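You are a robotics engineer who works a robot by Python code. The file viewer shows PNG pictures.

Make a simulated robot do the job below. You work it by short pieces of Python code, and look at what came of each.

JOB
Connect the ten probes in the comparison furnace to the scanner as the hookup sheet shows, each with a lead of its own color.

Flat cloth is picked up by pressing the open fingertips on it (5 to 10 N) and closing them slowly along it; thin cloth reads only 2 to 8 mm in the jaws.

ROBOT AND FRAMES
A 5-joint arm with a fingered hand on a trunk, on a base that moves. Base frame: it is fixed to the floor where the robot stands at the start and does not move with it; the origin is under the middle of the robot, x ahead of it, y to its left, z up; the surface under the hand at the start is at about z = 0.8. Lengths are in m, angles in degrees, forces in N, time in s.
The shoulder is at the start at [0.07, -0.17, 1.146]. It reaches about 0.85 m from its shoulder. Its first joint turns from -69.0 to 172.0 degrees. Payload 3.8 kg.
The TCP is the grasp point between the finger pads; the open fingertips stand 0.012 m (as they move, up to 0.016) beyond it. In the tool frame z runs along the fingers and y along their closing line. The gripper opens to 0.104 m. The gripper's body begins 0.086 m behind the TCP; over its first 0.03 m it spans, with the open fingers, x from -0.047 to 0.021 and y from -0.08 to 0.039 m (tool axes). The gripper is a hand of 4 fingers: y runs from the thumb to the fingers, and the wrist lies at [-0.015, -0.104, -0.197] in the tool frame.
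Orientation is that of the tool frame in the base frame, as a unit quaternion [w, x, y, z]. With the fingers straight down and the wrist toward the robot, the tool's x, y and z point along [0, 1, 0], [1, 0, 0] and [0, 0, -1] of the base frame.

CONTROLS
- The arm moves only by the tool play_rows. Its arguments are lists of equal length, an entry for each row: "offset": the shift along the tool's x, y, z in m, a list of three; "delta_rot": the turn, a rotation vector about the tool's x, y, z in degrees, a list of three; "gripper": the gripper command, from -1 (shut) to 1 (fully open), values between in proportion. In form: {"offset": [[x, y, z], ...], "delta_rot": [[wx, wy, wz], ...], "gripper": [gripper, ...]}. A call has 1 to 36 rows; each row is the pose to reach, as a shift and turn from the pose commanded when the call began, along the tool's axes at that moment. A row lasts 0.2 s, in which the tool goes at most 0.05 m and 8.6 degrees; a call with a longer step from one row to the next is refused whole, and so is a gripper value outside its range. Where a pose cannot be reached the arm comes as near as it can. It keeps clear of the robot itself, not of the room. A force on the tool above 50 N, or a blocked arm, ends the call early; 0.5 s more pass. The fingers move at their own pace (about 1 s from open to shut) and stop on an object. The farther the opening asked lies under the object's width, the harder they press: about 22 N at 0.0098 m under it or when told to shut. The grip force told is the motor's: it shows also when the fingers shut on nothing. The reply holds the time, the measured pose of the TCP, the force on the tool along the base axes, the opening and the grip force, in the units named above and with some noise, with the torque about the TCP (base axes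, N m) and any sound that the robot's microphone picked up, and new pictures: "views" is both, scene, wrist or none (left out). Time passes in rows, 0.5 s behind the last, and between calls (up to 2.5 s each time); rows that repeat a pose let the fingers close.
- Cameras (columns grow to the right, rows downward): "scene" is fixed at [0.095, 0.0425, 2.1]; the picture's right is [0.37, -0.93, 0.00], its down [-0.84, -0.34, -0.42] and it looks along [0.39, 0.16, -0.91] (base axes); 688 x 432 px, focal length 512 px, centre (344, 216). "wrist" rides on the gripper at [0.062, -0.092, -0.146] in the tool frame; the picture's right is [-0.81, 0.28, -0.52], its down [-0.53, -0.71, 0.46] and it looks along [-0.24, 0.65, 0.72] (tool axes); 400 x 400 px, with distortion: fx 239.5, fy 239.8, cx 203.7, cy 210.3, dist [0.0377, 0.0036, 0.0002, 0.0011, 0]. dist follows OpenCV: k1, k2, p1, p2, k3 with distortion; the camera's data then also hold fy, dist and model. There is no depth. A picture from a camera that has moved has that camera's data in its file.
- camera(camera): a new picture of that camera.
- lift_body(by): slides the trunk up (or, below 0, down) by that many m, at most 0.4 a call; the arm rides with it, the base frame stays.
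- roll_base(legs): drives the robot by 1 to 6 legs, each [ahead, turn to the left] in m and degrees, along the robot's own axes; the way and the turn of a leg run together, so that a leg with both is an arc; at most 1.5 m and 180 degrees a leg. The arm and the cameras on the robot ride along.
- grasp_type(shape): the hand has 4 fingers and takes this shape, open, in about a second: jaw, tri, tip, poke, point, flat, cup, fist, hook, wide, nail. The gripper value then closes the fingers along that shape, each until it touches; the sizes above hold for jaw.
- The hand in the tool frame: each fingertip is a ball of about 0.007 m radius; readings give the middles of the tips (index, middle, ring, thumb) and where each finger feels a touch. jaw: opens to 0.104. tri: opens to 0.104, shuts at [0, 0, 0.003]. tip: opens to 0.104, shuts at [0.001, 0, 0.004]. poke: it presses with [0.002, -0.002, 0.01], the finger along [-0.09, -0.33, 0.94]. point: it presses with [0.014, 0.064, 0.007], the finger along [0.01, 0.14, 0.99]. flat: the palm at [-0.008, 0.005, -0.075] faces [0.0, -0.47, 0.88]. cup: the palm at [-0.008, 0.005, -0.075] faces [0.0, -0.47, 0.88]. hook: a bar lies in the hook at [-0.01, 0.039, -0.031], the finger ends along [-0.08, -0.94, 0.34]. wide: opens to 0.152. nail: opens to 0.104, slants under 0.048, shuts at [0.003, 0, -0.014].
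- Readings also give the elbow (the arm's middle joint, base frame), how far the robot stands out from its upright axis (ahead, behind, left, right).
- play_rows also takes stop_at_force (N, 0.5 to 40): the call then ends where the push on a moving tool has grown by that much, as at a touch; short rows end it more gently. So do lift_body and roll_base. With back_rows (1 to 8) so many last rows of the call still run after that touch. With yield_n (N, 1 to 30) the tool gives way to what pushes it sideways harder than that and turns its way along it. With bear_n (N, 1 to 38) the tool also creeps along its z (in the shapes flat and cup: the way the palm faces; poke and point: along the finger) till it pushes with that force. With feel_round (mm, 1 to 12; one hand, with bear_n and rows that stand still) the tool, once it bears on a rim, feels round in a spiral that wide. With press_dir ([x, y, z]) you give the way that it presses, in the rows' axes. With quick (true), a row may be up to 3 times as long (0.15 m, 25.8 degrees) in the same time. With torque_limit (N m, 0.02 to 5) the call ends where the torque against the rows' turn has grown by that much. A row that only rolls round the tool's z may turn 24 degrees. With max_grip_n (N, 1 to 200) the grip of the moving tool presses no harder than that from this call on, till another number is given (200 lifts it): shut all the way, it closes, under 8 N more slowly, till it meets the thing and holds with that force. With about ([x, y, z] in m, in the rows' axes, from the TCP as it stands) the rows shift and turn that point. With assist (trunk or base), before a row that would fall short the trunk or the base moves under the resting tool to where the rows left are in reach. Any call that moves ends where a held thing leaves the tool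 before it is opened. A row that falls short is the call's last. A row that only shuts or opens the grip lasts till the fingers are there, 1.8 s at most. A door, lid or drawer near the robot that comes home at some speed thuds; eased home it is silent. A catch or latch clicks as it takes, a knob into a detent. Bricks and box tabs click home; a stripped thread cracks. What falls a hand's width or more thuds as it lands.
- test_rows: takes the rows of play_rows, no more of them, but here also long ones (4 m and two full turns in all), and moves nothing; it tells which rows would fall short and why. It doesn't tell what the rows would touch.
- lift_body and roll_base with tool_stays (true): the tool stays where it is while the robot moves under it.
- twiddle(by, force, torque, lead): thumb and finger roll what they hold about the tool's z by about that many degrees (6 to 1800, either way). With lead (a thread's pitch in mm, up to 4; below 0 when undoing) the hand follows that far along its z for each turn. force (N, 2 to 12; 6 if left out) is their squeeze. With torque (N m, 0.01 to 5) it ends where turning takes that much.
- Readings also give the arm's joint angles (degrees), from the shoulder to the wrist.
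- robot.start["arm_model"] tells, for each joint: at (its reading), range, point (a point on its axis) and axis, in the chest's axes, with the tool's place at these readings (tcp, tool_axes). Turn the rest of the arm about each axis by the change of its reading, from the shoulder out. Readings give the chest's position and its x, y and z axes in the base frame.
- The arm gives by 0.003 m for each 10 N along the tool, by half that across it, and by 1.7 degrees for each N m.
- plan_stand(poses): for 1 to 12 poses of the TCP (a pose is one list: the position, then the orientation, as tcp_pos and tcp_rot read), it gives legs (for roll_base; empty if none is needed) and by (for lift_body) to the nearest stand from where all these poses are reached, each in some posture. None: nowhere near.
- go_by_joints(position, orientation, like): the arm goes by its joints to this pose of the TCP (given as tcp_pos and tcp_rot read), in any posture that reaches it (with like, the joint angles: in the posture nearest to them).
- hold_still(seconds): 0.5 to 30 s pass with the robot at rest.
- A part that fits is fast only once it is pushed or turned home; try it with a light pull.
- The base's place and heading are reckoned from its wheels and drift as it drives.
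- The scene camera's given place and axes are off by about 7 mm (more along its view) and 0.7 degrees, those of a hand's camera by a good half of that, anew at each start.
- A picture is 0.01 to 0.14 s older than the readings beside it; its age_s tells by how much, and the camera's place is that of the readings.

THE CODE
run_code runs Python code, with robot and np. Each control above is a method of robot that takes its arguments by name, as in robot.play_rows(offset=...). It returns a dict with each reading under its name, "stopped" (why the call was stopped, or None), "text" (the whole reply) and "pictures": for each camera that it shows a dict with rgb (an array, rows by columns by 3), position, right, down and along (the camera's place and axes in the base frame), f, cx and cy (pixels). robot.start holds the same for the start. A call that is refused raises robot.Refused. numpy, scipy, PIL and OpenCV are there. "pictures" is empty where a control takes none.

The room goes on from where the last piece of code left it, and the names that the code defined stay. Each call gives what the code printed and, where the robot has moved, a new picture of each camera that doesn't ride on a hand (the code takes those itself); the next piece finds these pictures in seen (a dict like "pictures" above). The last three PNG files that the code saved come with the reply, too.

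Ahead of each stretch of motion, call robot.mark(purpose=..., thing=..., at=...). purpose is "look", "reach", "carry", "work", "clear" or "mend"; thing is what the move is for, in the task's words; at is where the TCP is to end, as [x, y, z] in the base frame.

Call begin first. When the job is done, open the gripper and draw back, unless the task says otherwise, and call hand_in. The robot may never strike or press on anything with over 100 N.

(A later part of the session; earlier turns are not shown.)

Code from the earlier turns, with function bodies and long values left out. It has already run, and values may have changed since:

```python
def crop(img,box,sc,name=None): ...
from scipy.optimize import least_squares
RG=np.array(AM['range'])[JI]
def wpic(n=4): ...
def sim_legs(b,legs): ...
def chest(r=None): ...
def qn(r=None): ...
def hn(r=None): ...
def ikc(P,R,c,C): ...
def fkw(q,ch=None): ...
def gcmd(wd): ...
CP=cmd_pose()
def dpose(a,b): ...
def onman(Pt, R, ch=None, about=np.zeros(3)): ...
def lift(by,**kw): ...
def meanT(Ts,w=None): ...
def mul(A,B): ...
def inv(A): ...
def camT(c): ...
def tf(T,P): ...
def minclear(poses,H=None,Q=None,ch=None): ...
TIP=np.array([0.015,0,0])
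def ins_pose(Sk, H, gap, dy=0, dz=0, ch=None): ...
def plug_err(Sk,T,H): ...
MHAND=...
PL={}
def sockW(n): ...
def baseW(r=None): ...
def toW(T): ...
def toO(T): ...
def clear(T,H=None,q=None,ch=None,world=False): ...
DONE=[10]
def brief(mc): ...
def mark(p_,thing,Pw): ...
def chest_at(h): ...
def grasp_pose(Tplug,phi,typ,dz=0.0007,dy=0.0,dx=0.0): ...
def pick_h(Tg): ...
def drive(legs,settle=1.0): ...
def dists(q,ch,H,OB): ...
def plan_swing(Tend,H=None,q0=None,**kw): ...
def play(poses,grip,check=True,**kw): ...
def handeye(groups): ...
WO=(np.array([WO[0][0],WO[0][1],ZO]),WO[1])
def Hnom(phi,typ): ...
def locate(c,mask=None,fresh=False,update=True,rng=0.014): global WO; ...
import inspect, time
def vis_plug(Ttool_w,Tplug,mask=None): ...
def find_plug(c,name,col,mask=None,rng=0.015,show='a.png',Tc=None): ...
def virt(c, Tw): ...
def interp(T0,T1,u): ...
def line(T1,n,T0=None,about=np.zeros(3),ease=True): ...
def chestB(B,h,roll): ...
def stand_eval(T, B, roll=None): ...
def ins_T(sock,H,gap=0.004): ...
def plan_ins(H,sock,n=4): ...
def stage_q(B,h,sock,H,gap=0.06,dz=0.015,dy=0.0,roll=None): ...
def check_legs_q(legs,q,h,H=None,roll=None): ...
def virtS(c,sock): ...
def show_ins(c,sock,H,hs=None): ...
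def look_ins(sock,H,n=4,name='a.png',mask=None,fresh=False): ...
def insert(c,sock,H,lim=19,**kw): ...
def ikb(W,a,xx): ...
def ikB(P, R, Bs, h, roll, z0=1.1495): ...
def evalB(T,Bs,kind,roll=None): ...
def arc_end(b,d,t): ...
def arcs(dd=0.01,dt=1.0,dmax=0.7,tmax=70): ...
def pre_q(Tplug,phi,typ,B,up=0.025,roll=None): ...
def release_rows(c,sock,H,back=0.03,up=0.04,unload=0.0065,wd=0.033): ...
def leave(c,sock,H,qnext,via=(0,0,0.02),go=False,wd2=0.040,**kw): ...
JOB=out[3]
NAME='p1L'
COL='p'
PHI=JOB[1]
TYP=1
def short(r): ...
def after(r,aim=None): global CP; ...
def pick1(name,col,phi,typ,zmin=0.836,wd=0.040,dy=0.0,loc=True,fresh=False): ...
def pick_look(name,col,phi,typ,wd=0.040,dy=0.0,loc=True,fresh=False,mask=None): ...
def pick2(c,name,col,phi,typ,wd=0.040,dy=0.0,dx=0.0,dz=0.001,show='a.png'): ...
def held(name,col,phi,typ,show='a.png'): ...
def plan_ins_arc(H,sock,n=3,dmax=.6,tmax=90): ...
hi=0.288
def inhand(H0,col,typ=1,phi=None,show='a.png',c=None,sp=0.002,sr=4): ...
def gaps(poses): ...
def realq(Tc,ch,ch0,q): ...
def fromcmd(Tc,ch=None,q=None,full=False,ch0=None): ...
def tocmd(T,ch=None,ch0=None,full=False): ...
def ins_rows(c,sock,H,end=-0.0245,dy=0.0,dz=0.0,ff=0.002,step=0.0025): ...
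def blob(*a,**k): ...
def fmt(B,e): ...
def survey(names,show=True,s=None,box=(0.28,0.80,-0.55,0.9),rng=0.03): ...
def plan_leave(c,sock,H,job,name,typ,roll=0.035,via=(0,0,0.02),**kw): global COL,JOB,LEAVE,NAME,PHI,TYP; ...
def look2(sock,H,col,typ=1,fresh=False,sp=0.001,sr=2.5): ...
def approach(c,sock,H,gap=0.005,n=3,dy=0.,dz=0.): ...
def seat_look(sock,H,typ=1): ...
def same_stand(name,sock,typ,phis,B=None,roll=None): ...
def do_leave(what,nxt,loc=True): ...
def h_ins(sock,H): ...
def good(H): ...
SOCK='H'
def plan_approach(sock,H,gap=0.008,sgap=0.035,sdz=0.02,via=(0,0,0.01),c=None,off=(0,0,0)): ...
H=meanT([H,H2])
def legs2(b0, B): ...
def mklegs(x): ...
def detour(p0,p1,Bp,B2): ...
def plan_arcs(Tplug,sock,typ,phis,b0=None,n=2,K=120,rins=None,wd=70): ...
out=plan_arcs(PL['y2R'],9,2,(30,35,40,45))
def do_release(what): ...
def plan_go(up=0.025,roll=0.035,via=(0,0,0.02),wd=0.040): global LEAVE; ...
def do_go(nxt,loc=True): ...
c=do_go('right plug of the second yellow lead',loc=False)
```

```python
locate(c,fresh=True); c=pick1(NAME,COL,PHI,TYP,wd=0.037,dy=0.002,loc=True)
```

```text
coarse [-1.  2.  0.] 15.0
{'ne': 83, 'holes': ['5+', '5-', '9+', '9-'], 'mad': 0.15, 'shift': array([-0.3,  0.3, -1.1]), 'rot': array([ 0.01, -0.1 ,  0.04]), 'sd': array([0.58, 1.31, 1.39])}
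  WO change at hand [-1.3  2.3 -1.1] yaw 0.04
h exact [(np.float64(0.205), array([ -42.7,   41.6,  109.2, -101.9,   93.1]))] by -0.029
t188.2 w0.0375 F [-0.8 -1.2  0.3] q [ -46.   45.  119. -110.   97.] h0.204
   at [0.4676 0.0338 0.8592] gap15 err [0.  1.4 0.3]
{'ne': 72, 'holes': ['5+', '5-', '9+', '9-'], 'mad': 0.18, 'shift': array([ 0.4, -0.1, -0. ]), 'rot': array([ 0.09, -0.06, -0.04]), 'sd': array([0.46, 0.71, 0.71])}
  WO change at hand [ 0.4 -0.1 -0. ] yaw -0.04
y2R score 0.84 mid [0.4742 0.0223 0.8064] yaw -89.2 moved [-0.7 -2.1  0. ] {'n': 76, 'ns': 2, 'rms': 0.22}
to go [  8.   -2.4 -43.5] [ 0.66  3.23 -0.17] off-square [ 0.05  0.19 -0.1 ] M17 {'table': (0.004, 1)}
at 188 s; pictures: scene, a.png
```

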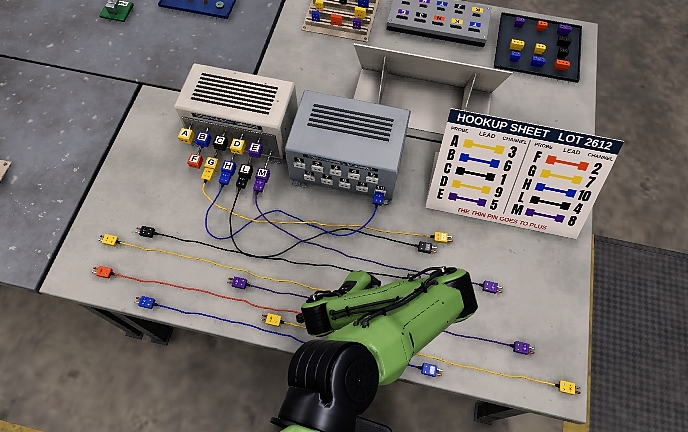

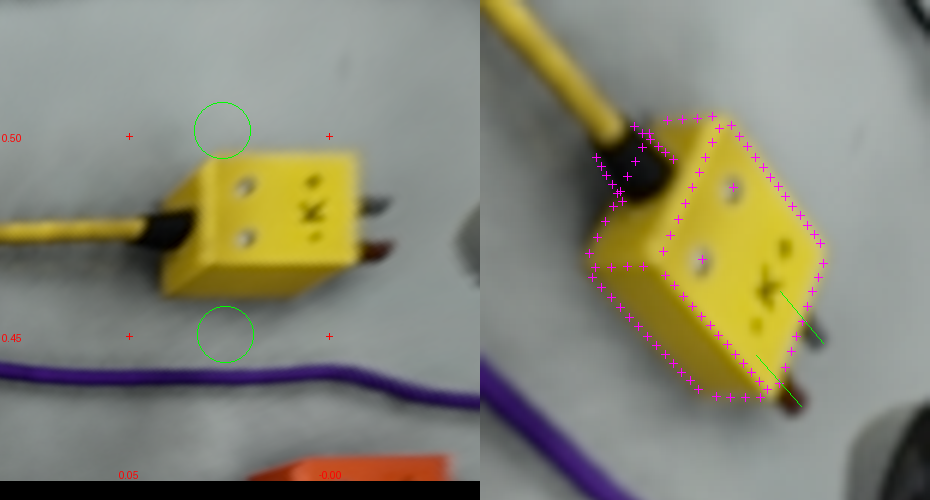

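```python
H=pick2(c,NAME,COL,PHI,TYP,wd=0.037,dy=0.002,dz=0.0008); SOCK=9
def plan_ins_arc(H,sock,n=3,dmax=.7,tmax=70,rins=None,wd=70):
    rins=rins or (0.03 if TYP==1 else 0.039); b0=baseW(); D,T_,cm=arcs(.01,1.,dmax,tmax); B2=arc_end(b0,D,T_); Ti=ins_T(sock,H,-0.01); c2,hi=evalB(Ti,B2,'ins',rins); dt,s_=detour(toW(fkw(qn()))[0],Ti[0],b0,B2); c2=c2+cm+wd*dt+np.clip(.04-np.nan_to_num(hi-hn()),0,None)*200; out=[]
    for j in np.argsort(c2)[:1500]:
        if not np.isfinite(c2[j]) or len(out)>=n: break
        if any(abs(D[j]-o[0][0])<.035 and abs(T_[j]-o[0][1])<3.5 for o in out): continue
        out.append(([D[j],T_[j]],B2[j],hi[j],s_[j])); print(len(out)-1,'c%.0f'%c2[j],'arc',np.round(out[-1][0],2),'detour %.2f s%.2f'%(dt[j],s_[j]),fmt(B2[j],stand_eval(Ti,B2[j],rins)))
    return out
if good(H): o2=plan_ins_arc(H,SOCK,4)
```

```text
t191.4 w0.0259 F [0.  0.1 1. ] q [ -44.   42.  110. -101.   93.] h0.204
   at [0.4752 0.0302 0.8126] gap16 err [-2.2 -5.1 -3. ]
y2R score 0.47 mid [0.4742 0.0223 0.8064] yaw -88.0 moved [-0.  0.  0.] {'n': 35, 'ns': 2, 'rms': 0.26}
tool z 0.8140 in-hand offset [ 0.2 -0.5  0.5] rot [ 0.59 -0.08  1.37] touch [[0.0014, 0.0127, 0.0032], None, None, [0.0011, -0.0121, 0.0021]]
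0 c75 arc [  0.29 -36.  ] detour 0.03 s0.00 [0.08, 0.27, 49.45] h0.236 M27 q[-41, 64, 79, 11, 12] Dx2.2 Sl2.8
1 c78 arc [  0.25 -34.  ] detour 0.06 s0.00 [0.07, 0.24, 51.45] h0.222 M26 q[-41, 66, 81, 7, 15] Dx2.3 Sl2.8
2 c83 arc [  0.21 -31.  ] detour 0.08 s0.00 [0.05, 0.21, 54.45] h0.216 M26 q[-40, 67, 80, 5, 18] Dx2.4 Sl2.8
3 c86 arc [  0.17 -28.  ] detour 0.11 s0.00 [0.03, 0.17, 57.45] h0.208 M26 q[-39, 68, 80, 4, 21] Dx2.4 Sl2.6
at 191 s; pictures: scene, a.png
```

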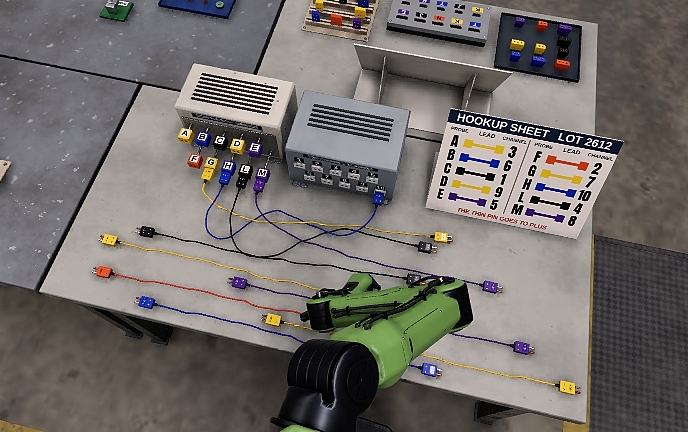

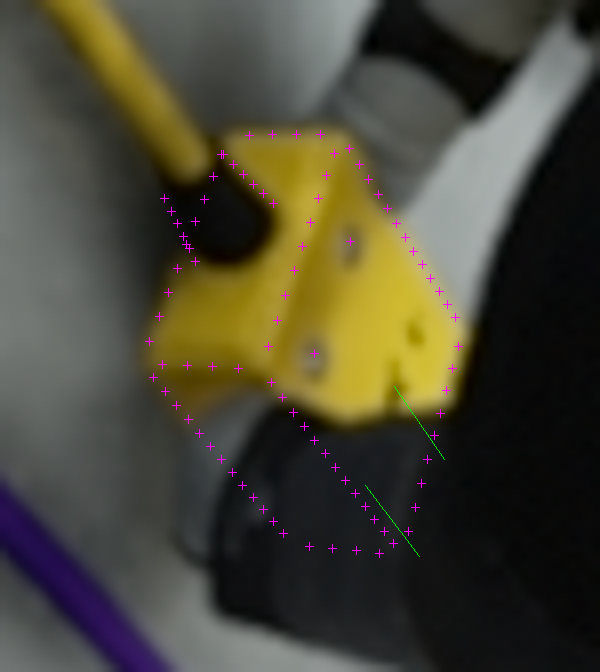

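```python
ARC=o2[0][0]; mark('carry','right plug of the second yellow lead, to channel 9',ins_T(SOCK,H,-0.015)[0])
r=lift(0.246-hn()); check_legs_q([ARC],qn(),hn(),H,0.035); r=drive([ARC])
c=wpic(4); locate(c,MHAND,fresh=True); crop(c['rgb'],(0,0,400,400),2,'b.png'); print(h_ins(SOCK,H))
```

```text
t192.6 w0.0240 F [-0.5  0.6  0. ] q [ -44.   42.  110. -102.   93.] h0.246
   at [0.4757 0.0308 0.8563] gap16 err [0.5 0.6 1.6]
legs [[0.29, -36.0]] end [ 0.084   0.2741 49.452 ] hand [[0.47, 0.03, 0.86], [0.49, 0.02, 0.86], [0.5, -0.0, 0.86]] leg dist 0.570 max bx 0.084 clear {'table': (0.044, 0)}
t194.9 w0.0240 F [ 0.3 -0.1 -0.7] q [ -43.   41.  108. -100.   92.] h0.244
   at [0.5003 0.0034 0.8499] gap10
  base [ 0.0831  0.2743 49.652 ] roll 0.0239 pitch 0.0001 q [-42.9  41.4 108.1 -99.8  92.3]
coarse [0. 0. 0.] 0
{'ne': 0, 'holes': [], 'mad': None, 'shift': array([0., 0., 0.]), 'rot': array([0., 0., 0.]), 'sd': array([2., 2., 2.])}
  WO change at hand [ 0. -0.  0.] yaw -0.00
ins [0.08, 0.27, 49.65] h0.223 M16 q[-41, 65, 76, 14, 13] Dx2.5 Sl3.0
0.22292702682145515
at 196 s; pictures: scene, b.png
```

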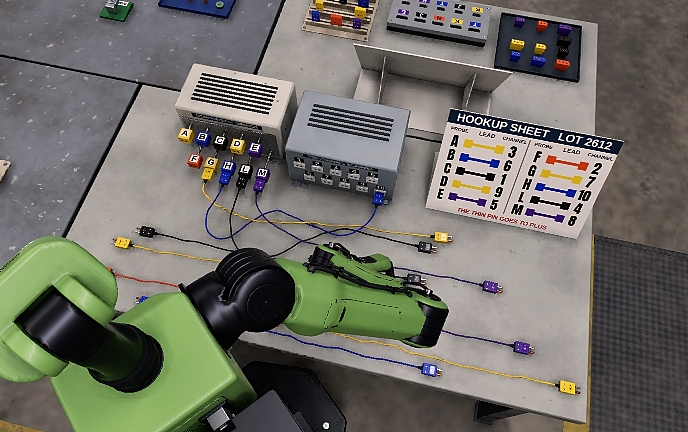

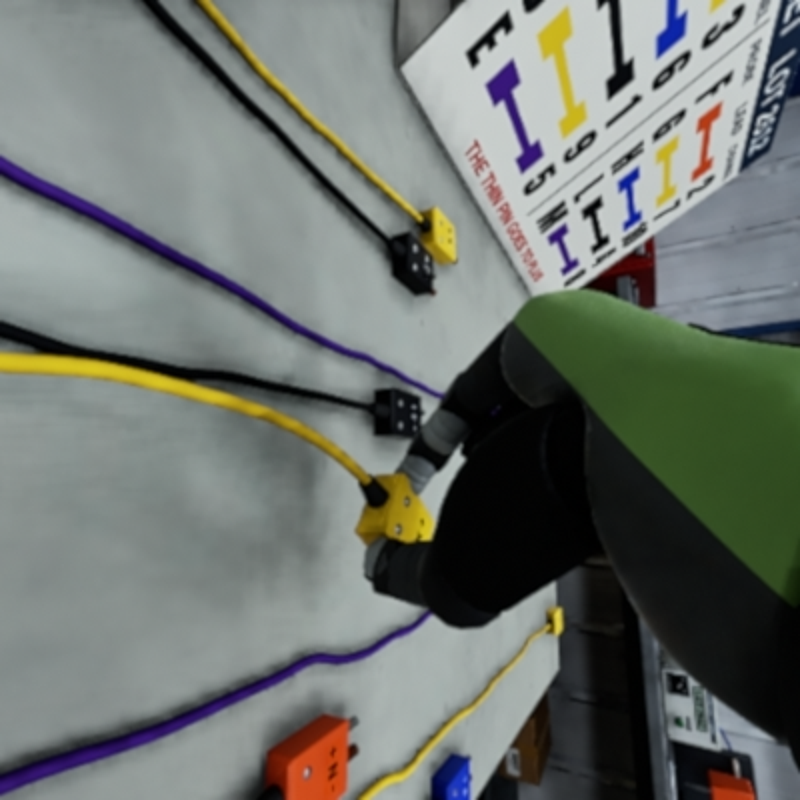

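```python
def plan_stage(sock,H,hi,gap=0.03,dz=0.01,via=(0,0,0.02)):
    ch=chest_at(hi); S=toO(sockW(sock)); T=ins_pose(S,H,gap,0,dz,ch); qs=ikc(*T,*ch)[0]; print('stage rot',plug_err(S,T,H)[1],brief(clear(T,H,qs,ch))); P_=plan_swing(fkw(qs),H,via=np.array(via)); print('gaps',gaps(P_)); return P_
hi=0.223; P_=plan_stage(SOCK,H,hi,0.03,0.008)
```

```text
Traceback (most recent call last):
  File "code143", line 3, in <module>
    hi=0.223; P_=plan_stage(SOCK,H,hi,0.03,0.008)
                 ~~~~~~~~~~^^^^^^^^^^^^^^^^^^^^^^
  File "code143", line 2, in plan_stage
    ch=chest_at(hi); S=toO(sockW(sock)); T=ins_pose(S,H,gap,0,dz,ch); qs=ikc(*T,*ch)[0]; print('stage rot',plug_err(S,T,H)[1],brief(clear(T,H,qs,ch))); P_=plan_swing(fkw(qs),H,via=np.array(via)); print('gaps',gaps(P_)); return P_
                                                                                                           ~~~~~~~~^^^^^^^
  File "code35", line 25, in plug_err
    X_=mul(inv(Sk),mul(T,H)); return tf(X_,TIP),Rot.from_matrix(X_[1]).as_rotvec(degrees=True).round(2)
                                                ~~~~~~~~~~~~~~~^^^^^^^
numpy.linalg.LinAlgError: SVD did not converge
at 196 s; pictures: none, as the robot has not moved
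```

```python
S=toO(sockW(SOCK))
for h in (0.223,0.233,0.244):
    ch=chest_at(h)
    for g_,dz in ((0.05,-.0),(0.03,0),(0.02,0),(0.01,0),(0,0),(-0.008,0),(-0.015,0),(-0.024,0)):
        try: T=ins_pose(S,H,g_,0,dz,ch); print(h,g_,plug_err(S,T,H)[1],ikc(*T,*ch)[0].round(0))
        except Exception as e: print(h,g_,'fail')
```

```text
0.223 0.05 fail
0.223 0.03 [-10.    10.63   8.32] [-58.  80.  87.  10.  24.]
0.223 0.02 [-6.78  8.87  6.14] [-54.  76.  84.  12.  22.]
0.223 0.01 [-4.46  6.99  4.48] [-51.  73.  82.  13.  20.]
0.223 0 [-2.76  5.01  3.08] [-48.  70.  80.  13.  18.]
0.223 -0.008 [-1.7   3.41  2.05] [-46.  69.  79.  14.  17.]
0.223 -0.015 [-0.93  2.02  1.2 ] [-44.  67.  78.  14.  15.]
0.223 -0.024 [-0.1   0.25  0.15] [-42.  65.  76.  14.  14.]
0.233 0.05 [-9.04 10.92  7.92] [-57.  77.  88.   9.  21.]
0.233 0.03 [-4.93  7.64  4.91] [-52.  72.  85.  11.  18.]
0.233 0.02 [-3.4   5.91  3.67] [-49.  69.  83.  12.  17.]
0.233 0.01 [-2.14  4.13  2.51] [-47.  67.  81.  12.  15.]
0.233 0 [-1.1   2.35  1.41] [-45.  65.  79.  13.  14.]
0.233 -0.008 [-0.41  0.93  0.56] [-43.  64.  77.  13.  12.]
0.233 -0.015 [ 0.13 -0.31 -0.18] [-41.  63.  76.  14.  11.]
0.233 -0.024 [ 0.71 -1.88 -1.13] [-39.  61.  74.  14.  10.]
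0.244 0.05 [-4.67  7.7   5.  ] [-52.  69.  86.  10.  16.]
0.244 0.03 [-2.41  4.67  2.9 ] [-48.  65.  82.  11.  13.]
0.244 0.02 [-1.48  3.1   1.91] [-46.  64.  81.  12.  12.]
0.244 0.01 [-0.67  1.53  0.93] [-43.  62.  79.  12.  10.]
0.244 0 [ 0.02 -0.06 -0.03] [-41.  61.  77.  13.   9.]
0.244 -0.008 [ 0.5  -1.32 -0.81] [-39.  59.  75.  13.   8.]
0.244 -0.015 [ 0.86 -2.42 -1.49] [-38.  58.  74.  14.   7.]
0.244 -0.024 [ 1.26 -3.82 -2.37] [-36.  57.  72.  14.   6.]
at 196 s; pictures: none, as the robot has not moved
```

```python
def h_ins(sock,H,gap=0.006):
    e=stand_eval(ins_T(sock,H,gap),baseW(),chest()[1][2,1]); print('ins',fmt(baseW(),e)); return e['h']
for f_ in ('plan_arcs','plan_ins_arc'):
    s_=inspect.getsource(globals()[f_]).replace("ins_T(sock,Hn,-0.012)","ins_T(sock,Hn,-0.008 if typ==1 else 0.004)").replace("ins_T(sock,H,-0.01)","ins_T(sock,H,-0.008 if TYP==1 else 0.004)"); globals()['SRC_'+f_]=s_; exec(s_)
def ins_pose2(Sv,H,g_,dy,dz):
    x=0.015-0.039*np.clip((-g_-0.002)/0.009,0,1); R=Sv[1]@H[1].T; return onman(tf(Sv,[-g_-(0.015-x),dy,dz]),R,about=tf(H,[x,0,0]))
def ins_rows(c,sock,H,end=-0.0245,dy=0.0,dz=0.0,ff=0.002,step=0.0025):
    Sv=virtS(c,sock); T0=fromcmd(CP); e0=plug_err(Sv,T0,H)[0]; g0=-e0[0]; ga=min(g0-0.002,0.0015)
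    gs=np.r_[(g0+ga)/2,ga,np.linspace(ga,end,int(np.ceil((ga-end)/step))+1)[1:]]
    return [ins_pose2(Sv,H,g_,dy,dz+ff*np.clip((-g_-0.004)/0.018,0,1)) for g_ in gs],Sv
P_=plan_approach(SOCK,H,gap=0.018,sgap=0.032,sdz=0.012,via=(0,0,0.025),off=(0,0,-0.003))
```

```text
rows 25 [-56.  42.  81. -99.  13.] [-42.  75. 108.  13.  90.] end rot [-1.79  3.61  2.21] {'table': (0.028, 12, 12), 'scan': (0.018, 13, 23), 'plugs': (0.011, 1, 23)} gaps [12, 12, 10, 7, 9, 13, 15, 17]
  path [[0.508, 0.008, 0.849], [0.564, 0.031, 0.845], [0.619, 0.068, 0.846], [0.649, 0.103, 0.851], [0.684, 0.118, 0.865], [0.707, 0.122, 0.856]] every row is in reach
at 196 s; pictures: scene
```

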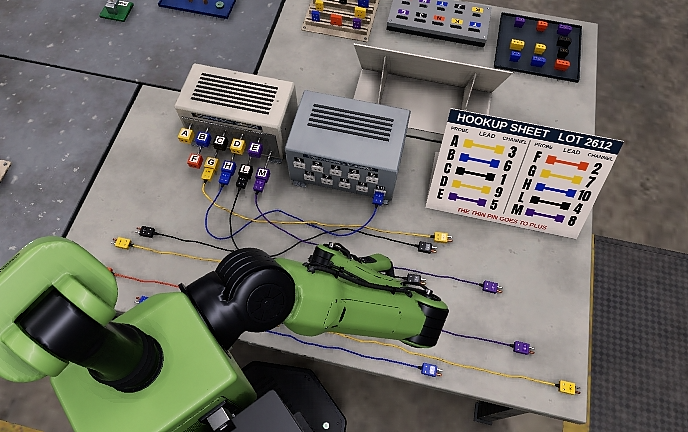

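```python
def obst():
    B=[([.298,-.52,.7],[1,2,.8],.048),([.7643,.035,.8],[1,.335,.97],.015),([.83,.37,.8],[1,.69,.975],.015),([.773,.411,.893],[.83,.644,.917],.015),([.733,.386,.833],[.83,.619,.857],.015)]
    for k in DONE:
        p_=sockW(k)[0]; B.append((p_+[-.06,-.0127,-.0064],p_+[0,.0127,.0064],.014)); sg=1 if isinstance(k,int) else -1
        B.append((np.r_[p_[:2]+[-.11,min(-.008,sg*.03)],.8],p_+[-.06,max(.008,sg*.03),-.008],.014))
    return np.array([b[0] for b in B]),np.array([b[1] for b in B]),np.array([b[2] for b in B])
P_=plan_approach(SOCK,H,gap=0.018,sgap=0.028,sdz=0.016,via=(0,0,0.03),off=(0,0,-0.003)); print([tf(WO,tf(mul(T,H),TIP)).round(3).tolist() for T in P_[::3]])
```

```text
rows 25 [-61.  42.  81. -99.  13.] [-43.  78. 116.  13.  91.] end rot [-1.79  3.61  2.21] {'table': (0.039, 0, 0), 'scan': (0.018, 13, 23), 'plugs': (0.011, 1, 23)} gaps [12, 12, 10, 4, 3, 11, 15, 17]
  path [[0.508, 0.006, 0.851], [0.546, 0.016, 0.869], [0.575, 0.048, 0.879], [0.628, 0.087, 0.878], [0.692, 0.118, 0.872], [0.707, 0.122, 0.856]] every row is in reach
[[0.486, -0.027, 0.846], [0.521, -0.03, 0.857], [0.552, -0.019, 0.867], [0.581, 0.003, 0.872], [0.614, 0.031, 0.874], [0.66, 0.064, 0.871], [0.709, 0.097, 0.864], [0.735, 0.121, 0.863], [0.746, 0.122, 0.848]]
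at 196 s; pictures: scene
```

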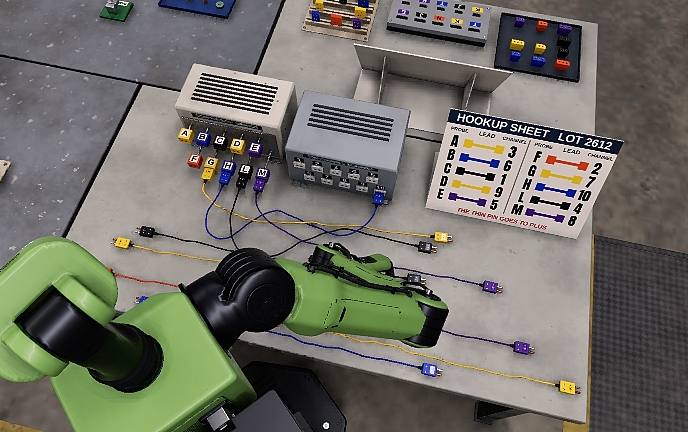

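```python
c['Tw']=mul(WO,camT(c)); ds=[]
for n_ in ('y1R','k1R','k2R'):
    T=find_plug(c,n_,n_[0],mask=MHAND,show=None); ds.append((tf(T,[-.017,0,0])-tf(PL[n_],[-.017,0,0]))[:2])
d_=np.median(ds,0); print(d_)
if np.abs(d_).max()<0.006:
    r=play(P_,-1); c,H2=look2(SOCK,H,COL,2,fresh=True,sp=0.0007,sr=1.2); crop(c['rgb'],(0,0,400,400),2,'b.png')
```

```text
y1R score 0.77 mid [ 0.6891 -0.1223  0.8064] yaw -83.2 moved [ 2.1 -7.3  0. ] {'n': 73, 'ns': 1, 'rms': 0.45}
k1R score 0.60 mid [ 0.6498 -0.0841  0.8064] yaw -88.8 moved [ 1.8 -7.1  0. ] {'n': 61, 'ns': 2, 'rms': 0.24}
k2R score 0.63 mid [ 0.5527 -0.069   0.8064] yaw -86.4 moved [ 0.5 -6.4  0. ] {'n': 60, 'ns': 2, 'rms': 0.44}
[ 0.0018 -0.0071]
at 196 s; pictures: none, as the robot has not moved
```

```python
WO=(WO[0]+[-0.0015,0.005,0],WO[1]); P_=plan_approach(SOCK,H,gap=0.015,sgap=0.027,sdz=0.016,via=(0,0,0.03),off=(0,0,-0.003))
r=play(P_,-1); c,H2=look2(SOCK,H,COL,2,fresh=True,sp=0.0007,sr=1.2); crop(c['rgb'],(0,0,400,400),2,'b.png')
```

```text
rows 25 [-60.  42.  79. -99.  13.] [-43.  78. 116.  15.  91.] end rot [-1.52  3.33  2.11] {'table': (0.039, 0, 0), 'scan': (0.015, 13, 23), 'plugs': (0.009, 1, 23)} gaps [12, 12, 10, 4, 4, 12, 15, 17]
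  path [[0.506, 0.012, 0.851], [0.545, 0.023, 0.869], [0.578, 0.054, 0.881], [0.636, 0.089, 0.88], [0.695, 0.117, 0.871], [0.71, 0.122, 0.855]] every row is in reach
t201.3 w0.0238 F [0.3 0.4 0. ] q [-46.  64.  79.  14.  12.] h0.244
   at [0.7031 0.12   0.8534] gap18 err [-6.6 -1.9 -5. ]
coarse [-2. -2.  0.] 14.9
{'ne': 135, 'holes': ['5+', '5-'], 'mad': 0.2, 'shift': array([ 1.2,  0.3, -0.1]), 'rot': array([-0.12,  0.17,  0.28]), 'sd': array([0.25, 0.07, 0.17])}
  WO change at hand [-0.8 -1.7 -0.1] yaw 0.28
in-hand offset [ 0.4 -0.7  0.2] rot [ 1.74 -0.13  0.68] {'n': 39, 'ns': 2, 'rms': 0.44} tips in plug frame [[-24.1, 18.3, 4.4], [-25.2, -15.3, 6.7]]
old H pins [-20.6  -4.2  -1. ] rot [-1.64  3.57  2.37]
new H pins [-20.4  -4.8  -1.2] rot [-0.52  3.51  1.65]
square at end [ 1.13 -2.98 -1.71] h [np.float64(0.221)] now 0.244
at 201 s; pictures: scene, a.png, b.png
```

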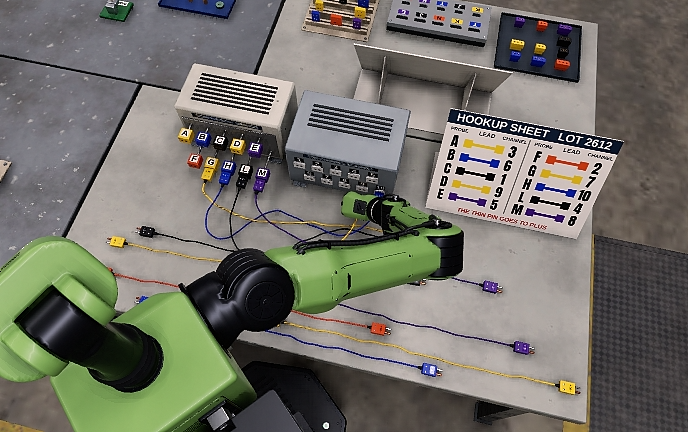

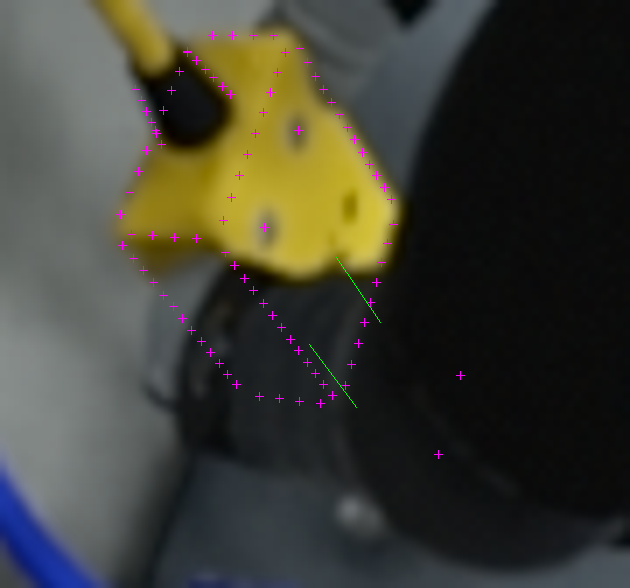

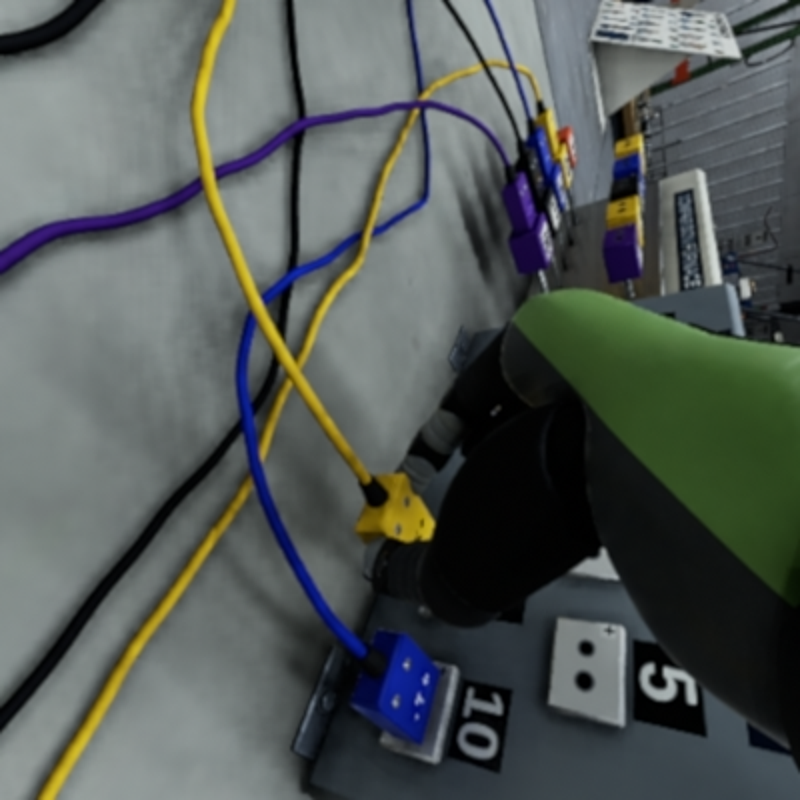

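```python
H=meanT([H,H2]); r=approach(c,SOCK,H,gap=0.007,dz=0.010,n=3); r=lift(-0.010); c,H2=look2(SOCK,H,COL,2,sp=0.0007,sr=1.2)
```

```text
{'table': (0.049, 0, 0), 'scan': (0.002, 13, 2), 'plugs': (0.009, 1, 0)}
t202.2 w0.0238 F [ 0.4  0.  -0.4] q [-46.  67.  79.  13.  15.] h0.244
   at [0.7169 0.1222 0.8658] gap17 err [-5.4 -2.6 -3.6]
t203.1 w0.0238 F [-0.1 -0.9  0.1] q [-46.  66.  79.  13.  14.] h0.234
   at [0.7165 0.1217 0.8556] gap16 err [-0.4 -0.5 -0.2]
{'ne': 158, 'holes': ['5+', '5-'], 'mad': 0.2, 'shift': array([1. , 0.7, 0.7]), 'rot': array([-0.11,  0.29,  0.1 ]), 'sd': array([0.23, 0.06, 0.14])}
  WO change at hand [1.  0.7 0.7] yaw 0.10
in-hand offset [ 0.3 -0.5  0.1] rot [1.64 0.43 1.58] {'n': 37, 'ns': 2, 'rms': 0.45} tips in plug frame [[-23.8, 18.1, 4.5], [-25.5, -15.5, 6.7]]
old H pins [-6.2  0.5  1. ] rot [-1.39  3.58  2.18]
new H pins [-6.2  1.   0.4] rot [-0.91  4.13  2.71]
square at end [-0.  0.  0.] h [np.float64(0.225)] now 0.234
at 203 s; pictures: scene, a.png
```

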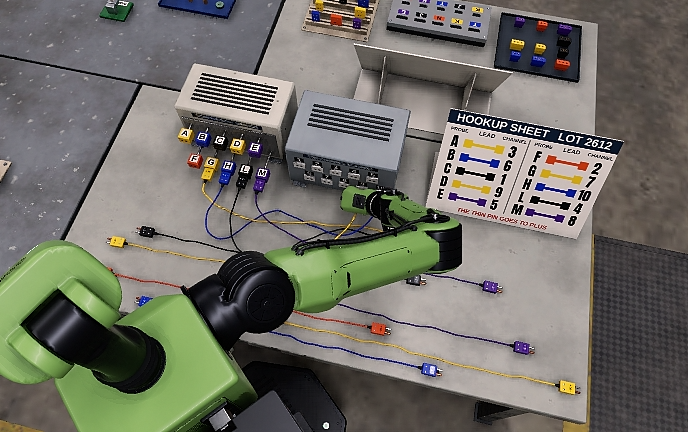

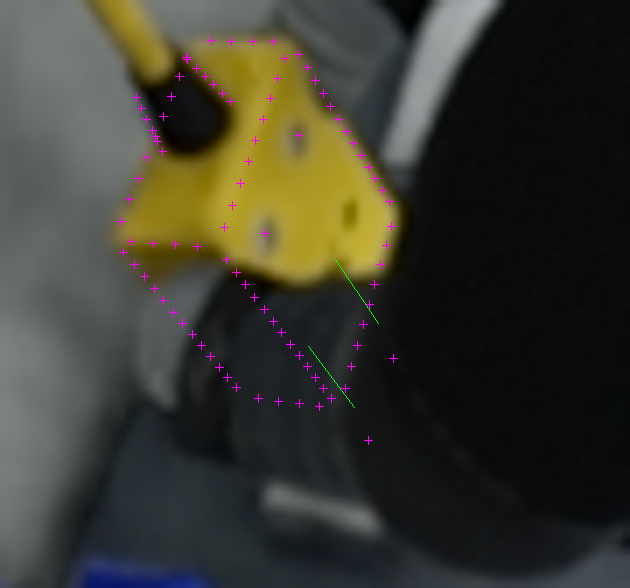

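```python
mark('work','yellow plug into channel 9',ins_T(SOCK,H,0)[0])
r=insert(c,SOCK,H,end=-0.025,ff=0.003); c=seat_look(SOCK,H)
```

```text
t206.0 w0.0248 F [-14.9   2.4  -1.6] q [-40.  62.  74.  14.  10.] h0.234 HEARD snap
   at [0.7414 0.1253 0.8543] gap18 err [-13.   -0.4  -5.1]
F [-14.9   2.4  -1.6] cmd gap [ 0.0239 -0.001   0.0058]
{'ne': 151, 'holes': ['1+', '5+', '5-', '6+', '6-', 'D-'], 'mad': 0.2, 'shift': array([ 1.3, -0. ,  0.5]), 'rot': array([ 0.03, -0.08,  0.1 ]), 'sd': array([0.16, 0.07, 0.06])}
  WO change at hand [ 1.3 -0.   0.5] yaw 0.10
tool-based pins [19.8  0.5  2.6]
at 206 s; pictures: scene, b.png
```

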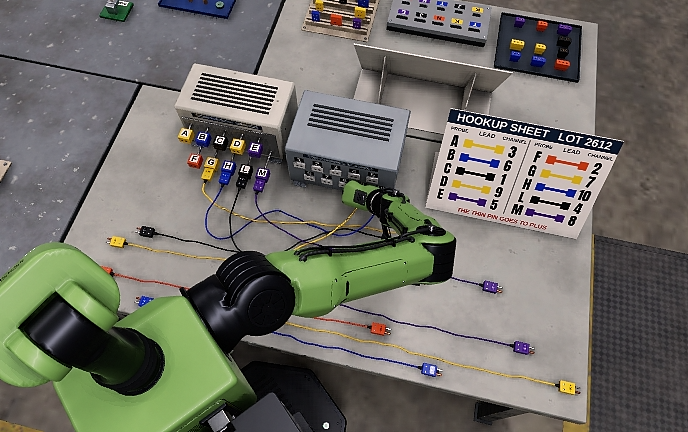

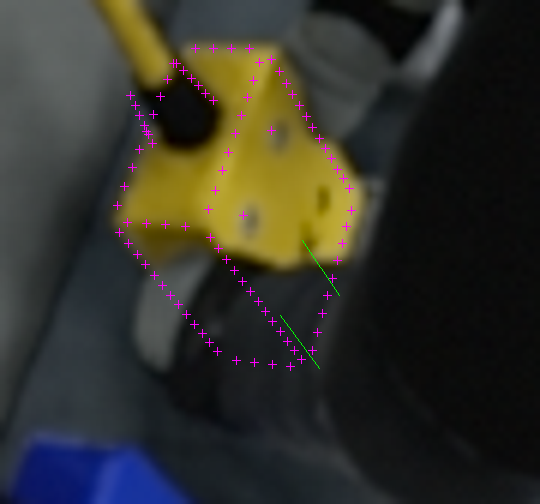

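```python
DONE.append(SOCK); PL['y1R']=(PL['y1R'][0]+[0,-0.002,0],PL['y1R'][1]); out=plan_arcs(PL['y1R'],7,2,(35,40,45),K=80)
```

```text
0 c74 phi35 [[0.0, -20.0]] [0.08, 0.27, 30.13] h0.145 M22 q[-27, 61, 97, -58, 46] Dx0.6 Sl-1.2 
      arc [0.0, 25.5] detour 0.02 s1.00 [0.08, 0.27, 55.63] h0.248 M22 q[-39, 58, 85, 0, 9] Dx1.4 Sl1.7
1 c76 phi35 [[0.0, -25.0]] [0.08, 0.27, 25.13] h0.133 M22 q[-16, 53, 97, -61, 30] Dx0.3 Sl-1.2 
      arc [0.0, 28.5] detour 0.05 s1.00 [0.08, 0.27, 53.63] h0.224 M18 q[-40, 63, 90, -3, 12] Dx1.6 Sl2.2
2 c67 phi40 [[0.0, -24.0]] [0.08, 0.27, 26.13] h0.092 M19 q[-20, 59, 104, -69, 34] Dx0.2 Sl-1.5 
      arc [0.0, 25.5] detour 0.02 s1.00 [0.08, 0.27, 51.63] h0.222 M17 q[-36, 58, 91, -5, 3] Dx1.4 Sl1.5
3 c71 phi40 [[-0.04, -19.0]] [0.05, 0.25, 31.13] h0.104 M22 q[-20, 60, 100, -68, 37] Dx0.1 Sl-1.5 
      arc [0.04, 19.5] detour 0.02 s1.00 [0.08, 0.27, 50.63] h0.208 M15 q[-36, 61, 94, -7, 5] Dx1.5 Sl1.8
4 c79 phi45 [[-0.05, -15.0]] [0.05, 0.24, 35.13] h0.087 M20 q[-27, 66, 102, -73, 46] Dx-0.1 Sl-2.0 
      arc [0.04, 13.5] detour 0.01 s1.00 [0.07, 0.27, 48.63] h0.189 M12 q[-33, 59, 97, -10, -1] Dx1.5 Sl1.3
5 c80 phi45 [[-0.1, -11.0]] [0.01, 0.2, 39.13] h0.091 M23 q[-22, 63, 98, -74, 42] Dx-0.2 Sl-1.9 
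      arc [0.1, 10.5] detour 0.02 s1.00 [0.08, 0.27, 49.63] h0.224 M16 q[-32, 53, 91, -6, -6] Dx1.3 Sl1.1
at 206 s; pictures: none, as the robot has not moved
```

```python
def set_job(job,name,typ):
    global JOB,NAME,COL,PHI,TYP
    JOB=job; NAME=name; COL=name[0]; PHI=job[1]; TYP=typ
def release(c,sock,H,what,show='b.png',**kw):
    P_,G_=release_rows(c,sock,H,**kw); print('release',brief(minclear(P_[1:])),'gaps',gaps(P_),'turn',dpose(P_[-1],P_[0])[1],'q',ikc(*P_[-1],*chest())[0].round(0)); assert max(gaps(P_))<28
    mark('clear',what,tf(WO,P_[4][0])); r=play(P_,G_,max_grip_n=18); c1=wpic(3)
    if show: crop(c1['rgb'],(0,0,400,400),2,show)
    return c1
for kw in (dict(back=0.03,up=0.04),dict(back=0.02,up=0.035),dict(back=0.01,up=0.035)):
    try: P_,G_=release_rows(c,SOCK,H,**kw); print(kw,brief(minclear(P_[2:])),'gaps',gaps(P_),'turn',dpose(P_[-1],P_[0])[1],'q',ikc(*P_[-1],*chest())[0].round(0))
    except Exception as e: print(kw,'fail')
```

```text
{'back': 0.03, 'up': 0.04} fail
{'back': 0.02, 'up': 0.035} fail
{'back': 0.01, 'up': 0.035} {'table': (0.056, 0, 0), 'scan': (-0.0, 5, 0), 'plugs': (0.006, 1, 0)} gaps [14, 14, 14, 15, 17, 17] turn [ 0.08  8.6  11.2 ] q [-50.  77.  74.  27.  21.]
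at 206 s; pictures: none, as the robot has not moved
```

```python
def safe_q(qt,legs,h,H=None,roll=0.03,mg=0.03,w=(1,1,1,.6,.4),zmin=None):
    OB=obst(); path=sim_legs(baseW(),legs)[::2]; chs=[toO(chestB(b,h,roll)[0]) for b in path]; need=np.r_[OB[2]+mg-.014,.03]; need[0]=0.052; w=np.array(w)
    def f(q):
        e=np.concatenate([np.clip(need-dists(q,ch,H,OB),0,None).ravel() for ch in chs])*1500
        return np.r_[e,(q-qt)*w*.25,np.clip(RG[:,0]+5-q,0,None)*2,np.clip(q-np.maximum(qt,[165,74,140,110,167]),0,None)*2]
    best=None
    for d in ([0,0,0,0,0],[-10,0,20,-10,0]):
        S=least_squares(f,qt+np.array(d,float),max_nfev=60)
        if best is None or S.cost<best.cost-1e-6: best=S
    q=best.x if np.abs(best.x-qt).max()>1 else qt; print('safe q',q.round(0),'target',np.round(qt)); check_legs_q(legs,q,h,H,roll); return q
def release_rows(c,sock,H,back=0.03,up=0.04,unload=0.0065,wd=0.033,steps=((.1,.22),(.45,.6),(1,1))):
    T0=fromcmd(CP); ax=inv(WO)[1]@[1,0,0]; Z=np.array([0,0,1.])
    T1=onman(T0[0]-ax*unload-Z*0.001,T0[1]); P_=[T1,T1]
    for a,b in steps: P_.append(onman(T1[0]-ax*back*a+Z*up*b,P_[-1][1]))
    return P_,[-1]+[gcmd(wd)]*4
def plan_leave(c,sock,H,job,name,typ,roll=0.03,via=(0,0,0.02),pup=0.025,**kw):
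    global LEAVE,QPRE,QMID
    set_job(job,name,typ); legs=job[2] if np.ndim(job[2])==2 else [job[2]]
    QPRE,hp=pre_q(PL[name],PHI,typ,job[3],roll=roll,up=pup); QMID=safe_q(QPRE,legs,hn(),roll=roll) if np.abs(legs).sum()>0 else QPRE
    P_,G_=leave(c,sock,H,QMID,via=via,**kw); print('gaps',gaps(P_)); LEAVE=(P_,G_,legs)
plan_leave(c,SOCK,H,out[2],'y1R',2,back=0.008,up=0.022,steps=((.2,.25),(.6,.62),(1,1)),wd2=0.036)
```

```text
pre: h0.097 turn [-1.48 -1.71 -0.18] q [-21.  63. 105. -69.  37.] clear {'table': (0.028, 1), 'sheet': (0.055, 2)}
safe q [-26.  58. 119. -69.  37.] target [-21.  63. 105. -69.  37.]
legs [[0.0, -24.0]] end [ 0.0818  0.2729 26.1313] hand [[0.71, 0.23, 0.96], [0.69, 0.1, 0.96], [0.64, -0.02, 0.96]] leg dist 0.592 max bx 0.082 clear {'scan': (0.031, 2)}
release clear {'table': (0.049, 0, 0), 'scan': (-0.0, 5, 0), 'plugs': (-0.001, 1, 0)} 
swing 12 [-50.  58.  83. -69.  21.] [-26.  76. 119.  10.  37.] {'scan': (0.011, 5, 0), 'plugs': (0.02, 1, 0)}
  path [[0.74, 0.125, 0.882], [0.734, 0.135, 0.881], [0.717, 0.187, 0.912], [0.727, 0.207, 0.951], [0.712, 0.228, 0.966], [0.703, 0.238, 0.968]]
17 every row is in reach
gaps [14, 14, 15, 10, 2, 0, 1, 6, 8, 8]
at 206 s; pictures: scene
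```

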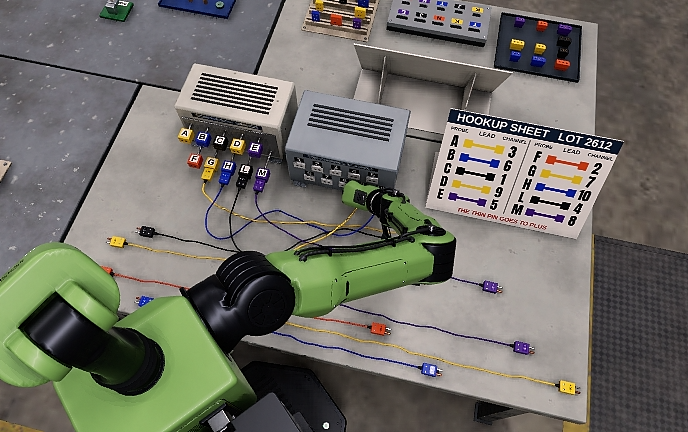

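```python
def rest_swing(up=0.025,via=(0,0,0.0),wd=0.036,go=True):
    qp,hp=pre_q(PL[NAME],PHI,TYP,baseW(),up=up,roll=chest()[1][2,1]); P_=plan_swing(fkw(qp),None,via=np.array(via)); g=gaps(P_); print('gaps',g)
    if go and max(g)<28: return play(P_,gcmd(wd))
c=do_leave('yellow plug in channel 9','right plug of the first yellow lead',loc=False)
if c is not None:
    r=rest_swing()
    if r and not r['stopped']: c=pick1(NAME,COL,PHI,TYP,wd=0.036,dy=0.002,loc=False,zmin=0.84)
```

```text
t208.0 w0.0322 F [-0.3 -0.2 -0.7] q [-49.  73.  79.  16.  21.] h0.234
   at [0.7349 0.1224 0.8754] gap19 err [-5.2 -3.  -6.7]
t211.0 w0.0346 F [1.2 0.7 0. ] q [-27.  58. 120. -70.  37.] h0.234
   at [0.6989 0.2369 0.9672] gap7 err [-3.9 -0.8 -0.3]
t212.7 w0.0346 F [-0.7  0.  -0.1] q [-26.  58. 120. -70.  37.] h0.234
   at [ 0.6329 -0.0111  0.9671] gap7
  base [ 0.0826  0.2738 26.7313] roll 0.0266 pitch 0.0003 q [-26.5  57.7 120.2 -70.4  36.9]
pre: h0.102 turn [-1.42 -1.77 -0.08] q [-23.  64. 104. -68.  40.] clear {'table': (0.028, 1), 'sheet': (0.055, 2)}
rows 6 q0 [-26.  58. 120. -70.  37.] q1 [-23.  64. 104. -68.  40.] qmin [-26.  58. 104. -70.  37.] qmax [-23.  64. 119. -68.  40.] clear {}
  path [[0.639, -0.02, 0.968], [0.648, -0.037, 0.969], [0.661, -0.063, 0.971], [0.674, -0.09, 0.972], [0.683, -0.107, 0.974], [0.687, -0.116, 0.975], [0.687, -0.116, 0.975]]
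   every row is in reach
gaps [12, 12, 11, 10, 10, 9, 9]
t215.4 w0.0346 F [-0.4 -0.3 -0.3] q [-23.  63. 104. -67.  39.] h0.234
   at [ 0.6838 -0.1159  0.9686] gap5 err [-3.   0.3 -6. ]
h exact [(np.float64(0.097), array([-19.6,  58.8, 100.4, -65.1,  34.1]))] by -0.129
t217.4 w0.0346 F [0.  0.8 0. ] q [-23.  63. 104. -67.  39.] h0.106
   at [ 0.6833 -0.1141  0.8398] gap4 err [-0.5  1.8 -0.1]
y1R score 0.81 mid [ 0.69   -0.1177  0.8064] yaw -83.7 moved [ 3.  -0.7  0. ] {'n': 76, 'ns': 2, 'rms': 0.29}
to go [  8.3   4.9 -25.4] [ 1.08  1.34 -0.89] off-square [0.57 0.55 0.12] M11 {'table': (0.005, 0), 'sheet': (0.037, 2)}
at 217 s; pictures: scene, b.png, a.png
```

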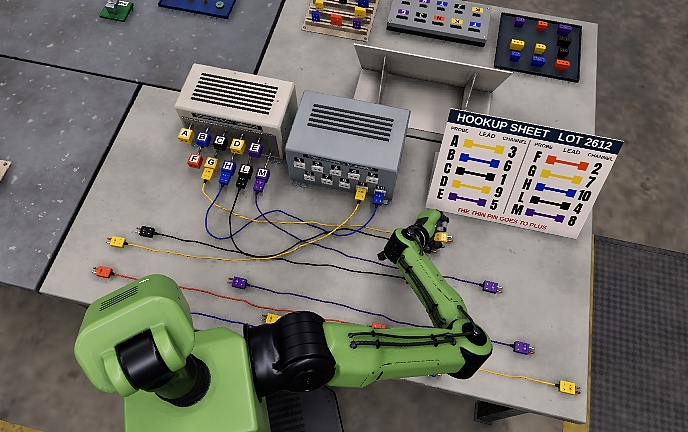

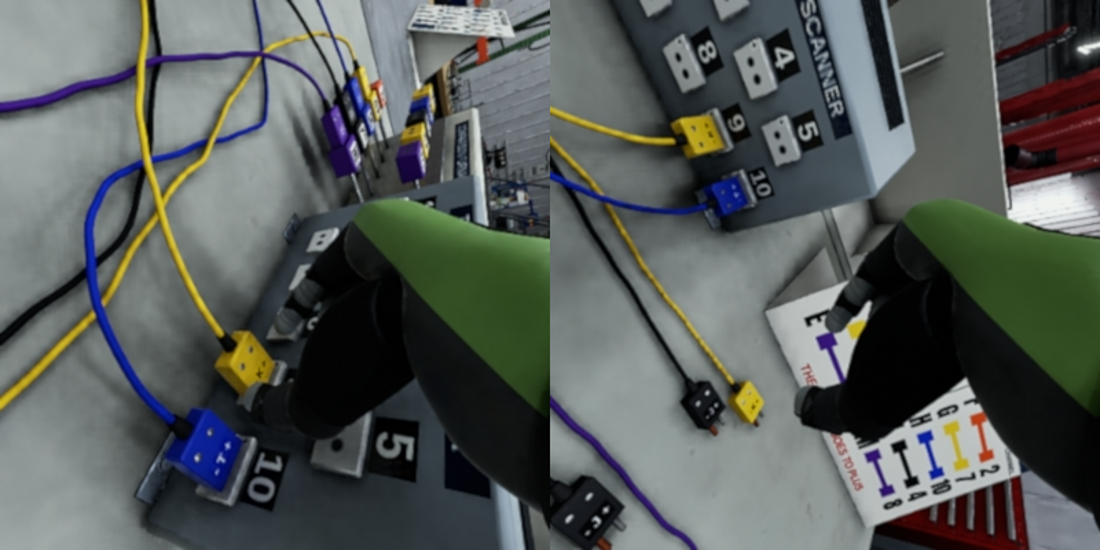

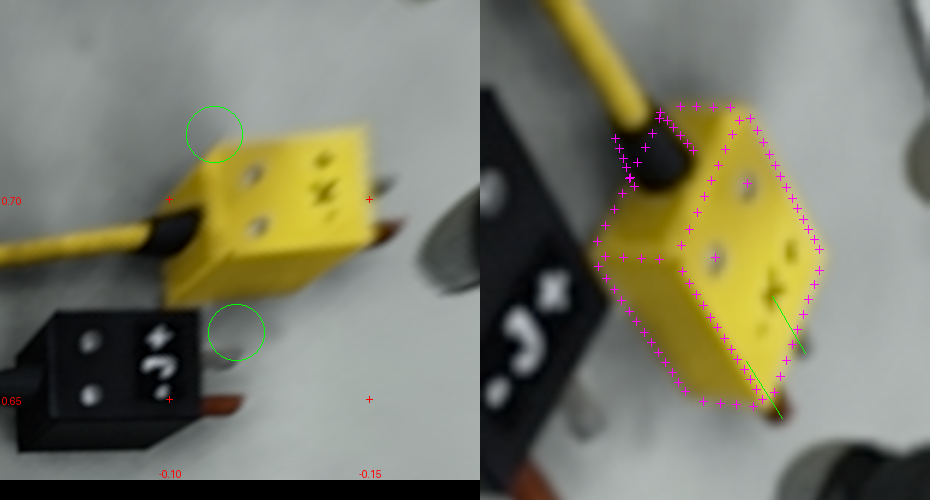

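```python
H=pick2(c,NAME,COL,PHI,TYP,wd=0.036,dy=0.002,dx=0.003,dz=0.0008); SOCK=7
if good(H): o2=plan_ins_arc(H,SOCK,3)
```

```text
t220.2 w0.0256 F [0.2 0.1 2.8] q [-17.  56.  97. -64.  32.] h0.106
   at [ 0.6912 -0.1115  0.8121] gap7 err [-4.5  1.9 -4.3]
y1R score 0.52 mid [ 0.6921 -0.1169  0.8064] yaw -82.3 moved [2.1 0.8 0. ] {'n': 43, 'ns': 2, 'rms': 0.42}
tool z 0.8136 in-hand offset [-2.9 -0.4  1. ] rot [ 0.49 -0.62  1.03] touch [[0.0014, 0.0142, 0.0035], None, None, [0.0017, -0.0113, 0.0026]]
0 c46 arc [ 0. 25.] detour 0.02 s1.00 [0.08, 0.27, 51.73] h0.218 M16 q[-36, 59, 92, -7, 5] Dx1.5 Sl1.6
1 c51 arc [-0.04 29.  ] detour 0.01 s1.00 [0.05, 0.25, 55.73] h0.221 M20 q[-34, 60, 87, -5, 8] Dx1.5 Sl1.5
2 c56 arc [ 0. 29.] detour 0.06 s1.00 [0.08, 0.27, 55.73] h0.277 M24 q[-33, 50, 79, 1, -2] Dx1.2 Sl1.1
at 220 s; pictures: scene, a.png
```

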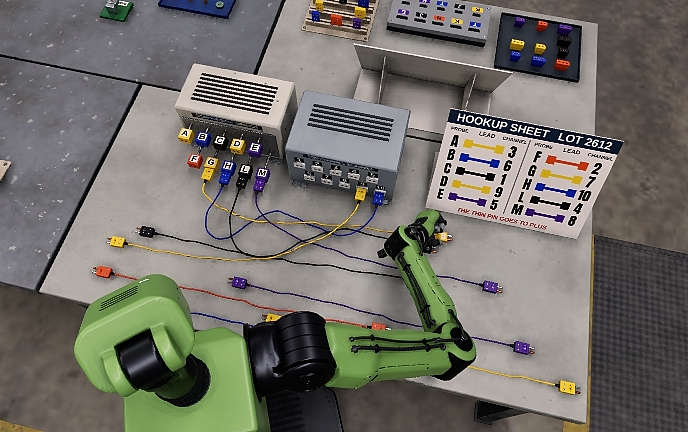

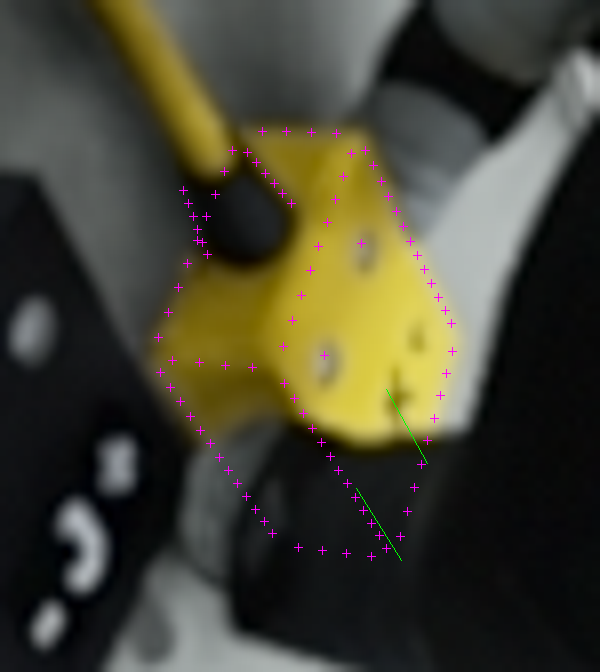

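```python
def plan_carry(o,hc,gap=0.02,dz=0.0,roll=0.03,via=(0,0,0.0),swing=True):
    global CARRY
    arc,B2=o[0],o[1]; e=stand_eval(ins_T(SOCK,H,0.006),B2,roll); qs=stage_q(B2,e['h'],SOCK,H,gap=gap,dz=dz,roll=roll); qm=safe_q(qs,[arc],hn(),H,roll=roll,mg=0.025)
    P_=plan_swing(fkw(qm),H,via=np.array(via)); print('h ins %.3f'%e['h'],'gaps',gaps(P_)); CARRY=(P_,[arc])
mark('carry','right plug of the first yellow lead, to channel 7',ins_T(SOCK,H,0)[0])
r=lift(0.25-hn()); plan_carry(o2[0],0.25)
```

```text
t222.4 w0.0272 F [-0.7  1.  -0.5] q [-18.  57.  98. -65.  32.] h0.250
   at [ 0.6924 -0.1118  0.9557] gap5 err [ 1.2 -0.3 -0.4]
stage q [-41.  63.  97. -10.   9.] plug [-0.02  0.    0.  ] [-2.7   2.91  0.61]
safe q [-42.  63.  98. -11.  10.] target [-41.  63.  97. -10.   9.]
legs [[0.0, 25.0]] end [ 0.0826  0.2738 51.7313] hand [[0.62, -0.04, 0.89], [0.68, 0.09, 0.89], [0.7, 0.22, 0.89]] leg dist 0.591 max bx 0.083 clear {'scan': (0.026, 13), 'plugs': (0.025, 12)}
rows 12 q0 [-17.  56.  98. -65.  31.] q1 [-42.  63.  98. -11.  10.] qmin [-42.  57.  98. -64.  10.] qmax [-18.  63. 101. -11.  31.] clear {}
  path [[0.693, -0.113, 0.954], [0.684, -0.103, 0.942], [0.671, -0.088, 0.928], [0.656, -0.072, 0.914], [0.64, -0.055, 0.9], [0.624, -0.041, 0.889], [0.62, -0.038, 0.888]]
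   every row is in reach
h ins 0.213 gaps [10, 10, 9, 9, 9, 10, 10]
at 222 s; pictures: scene
```

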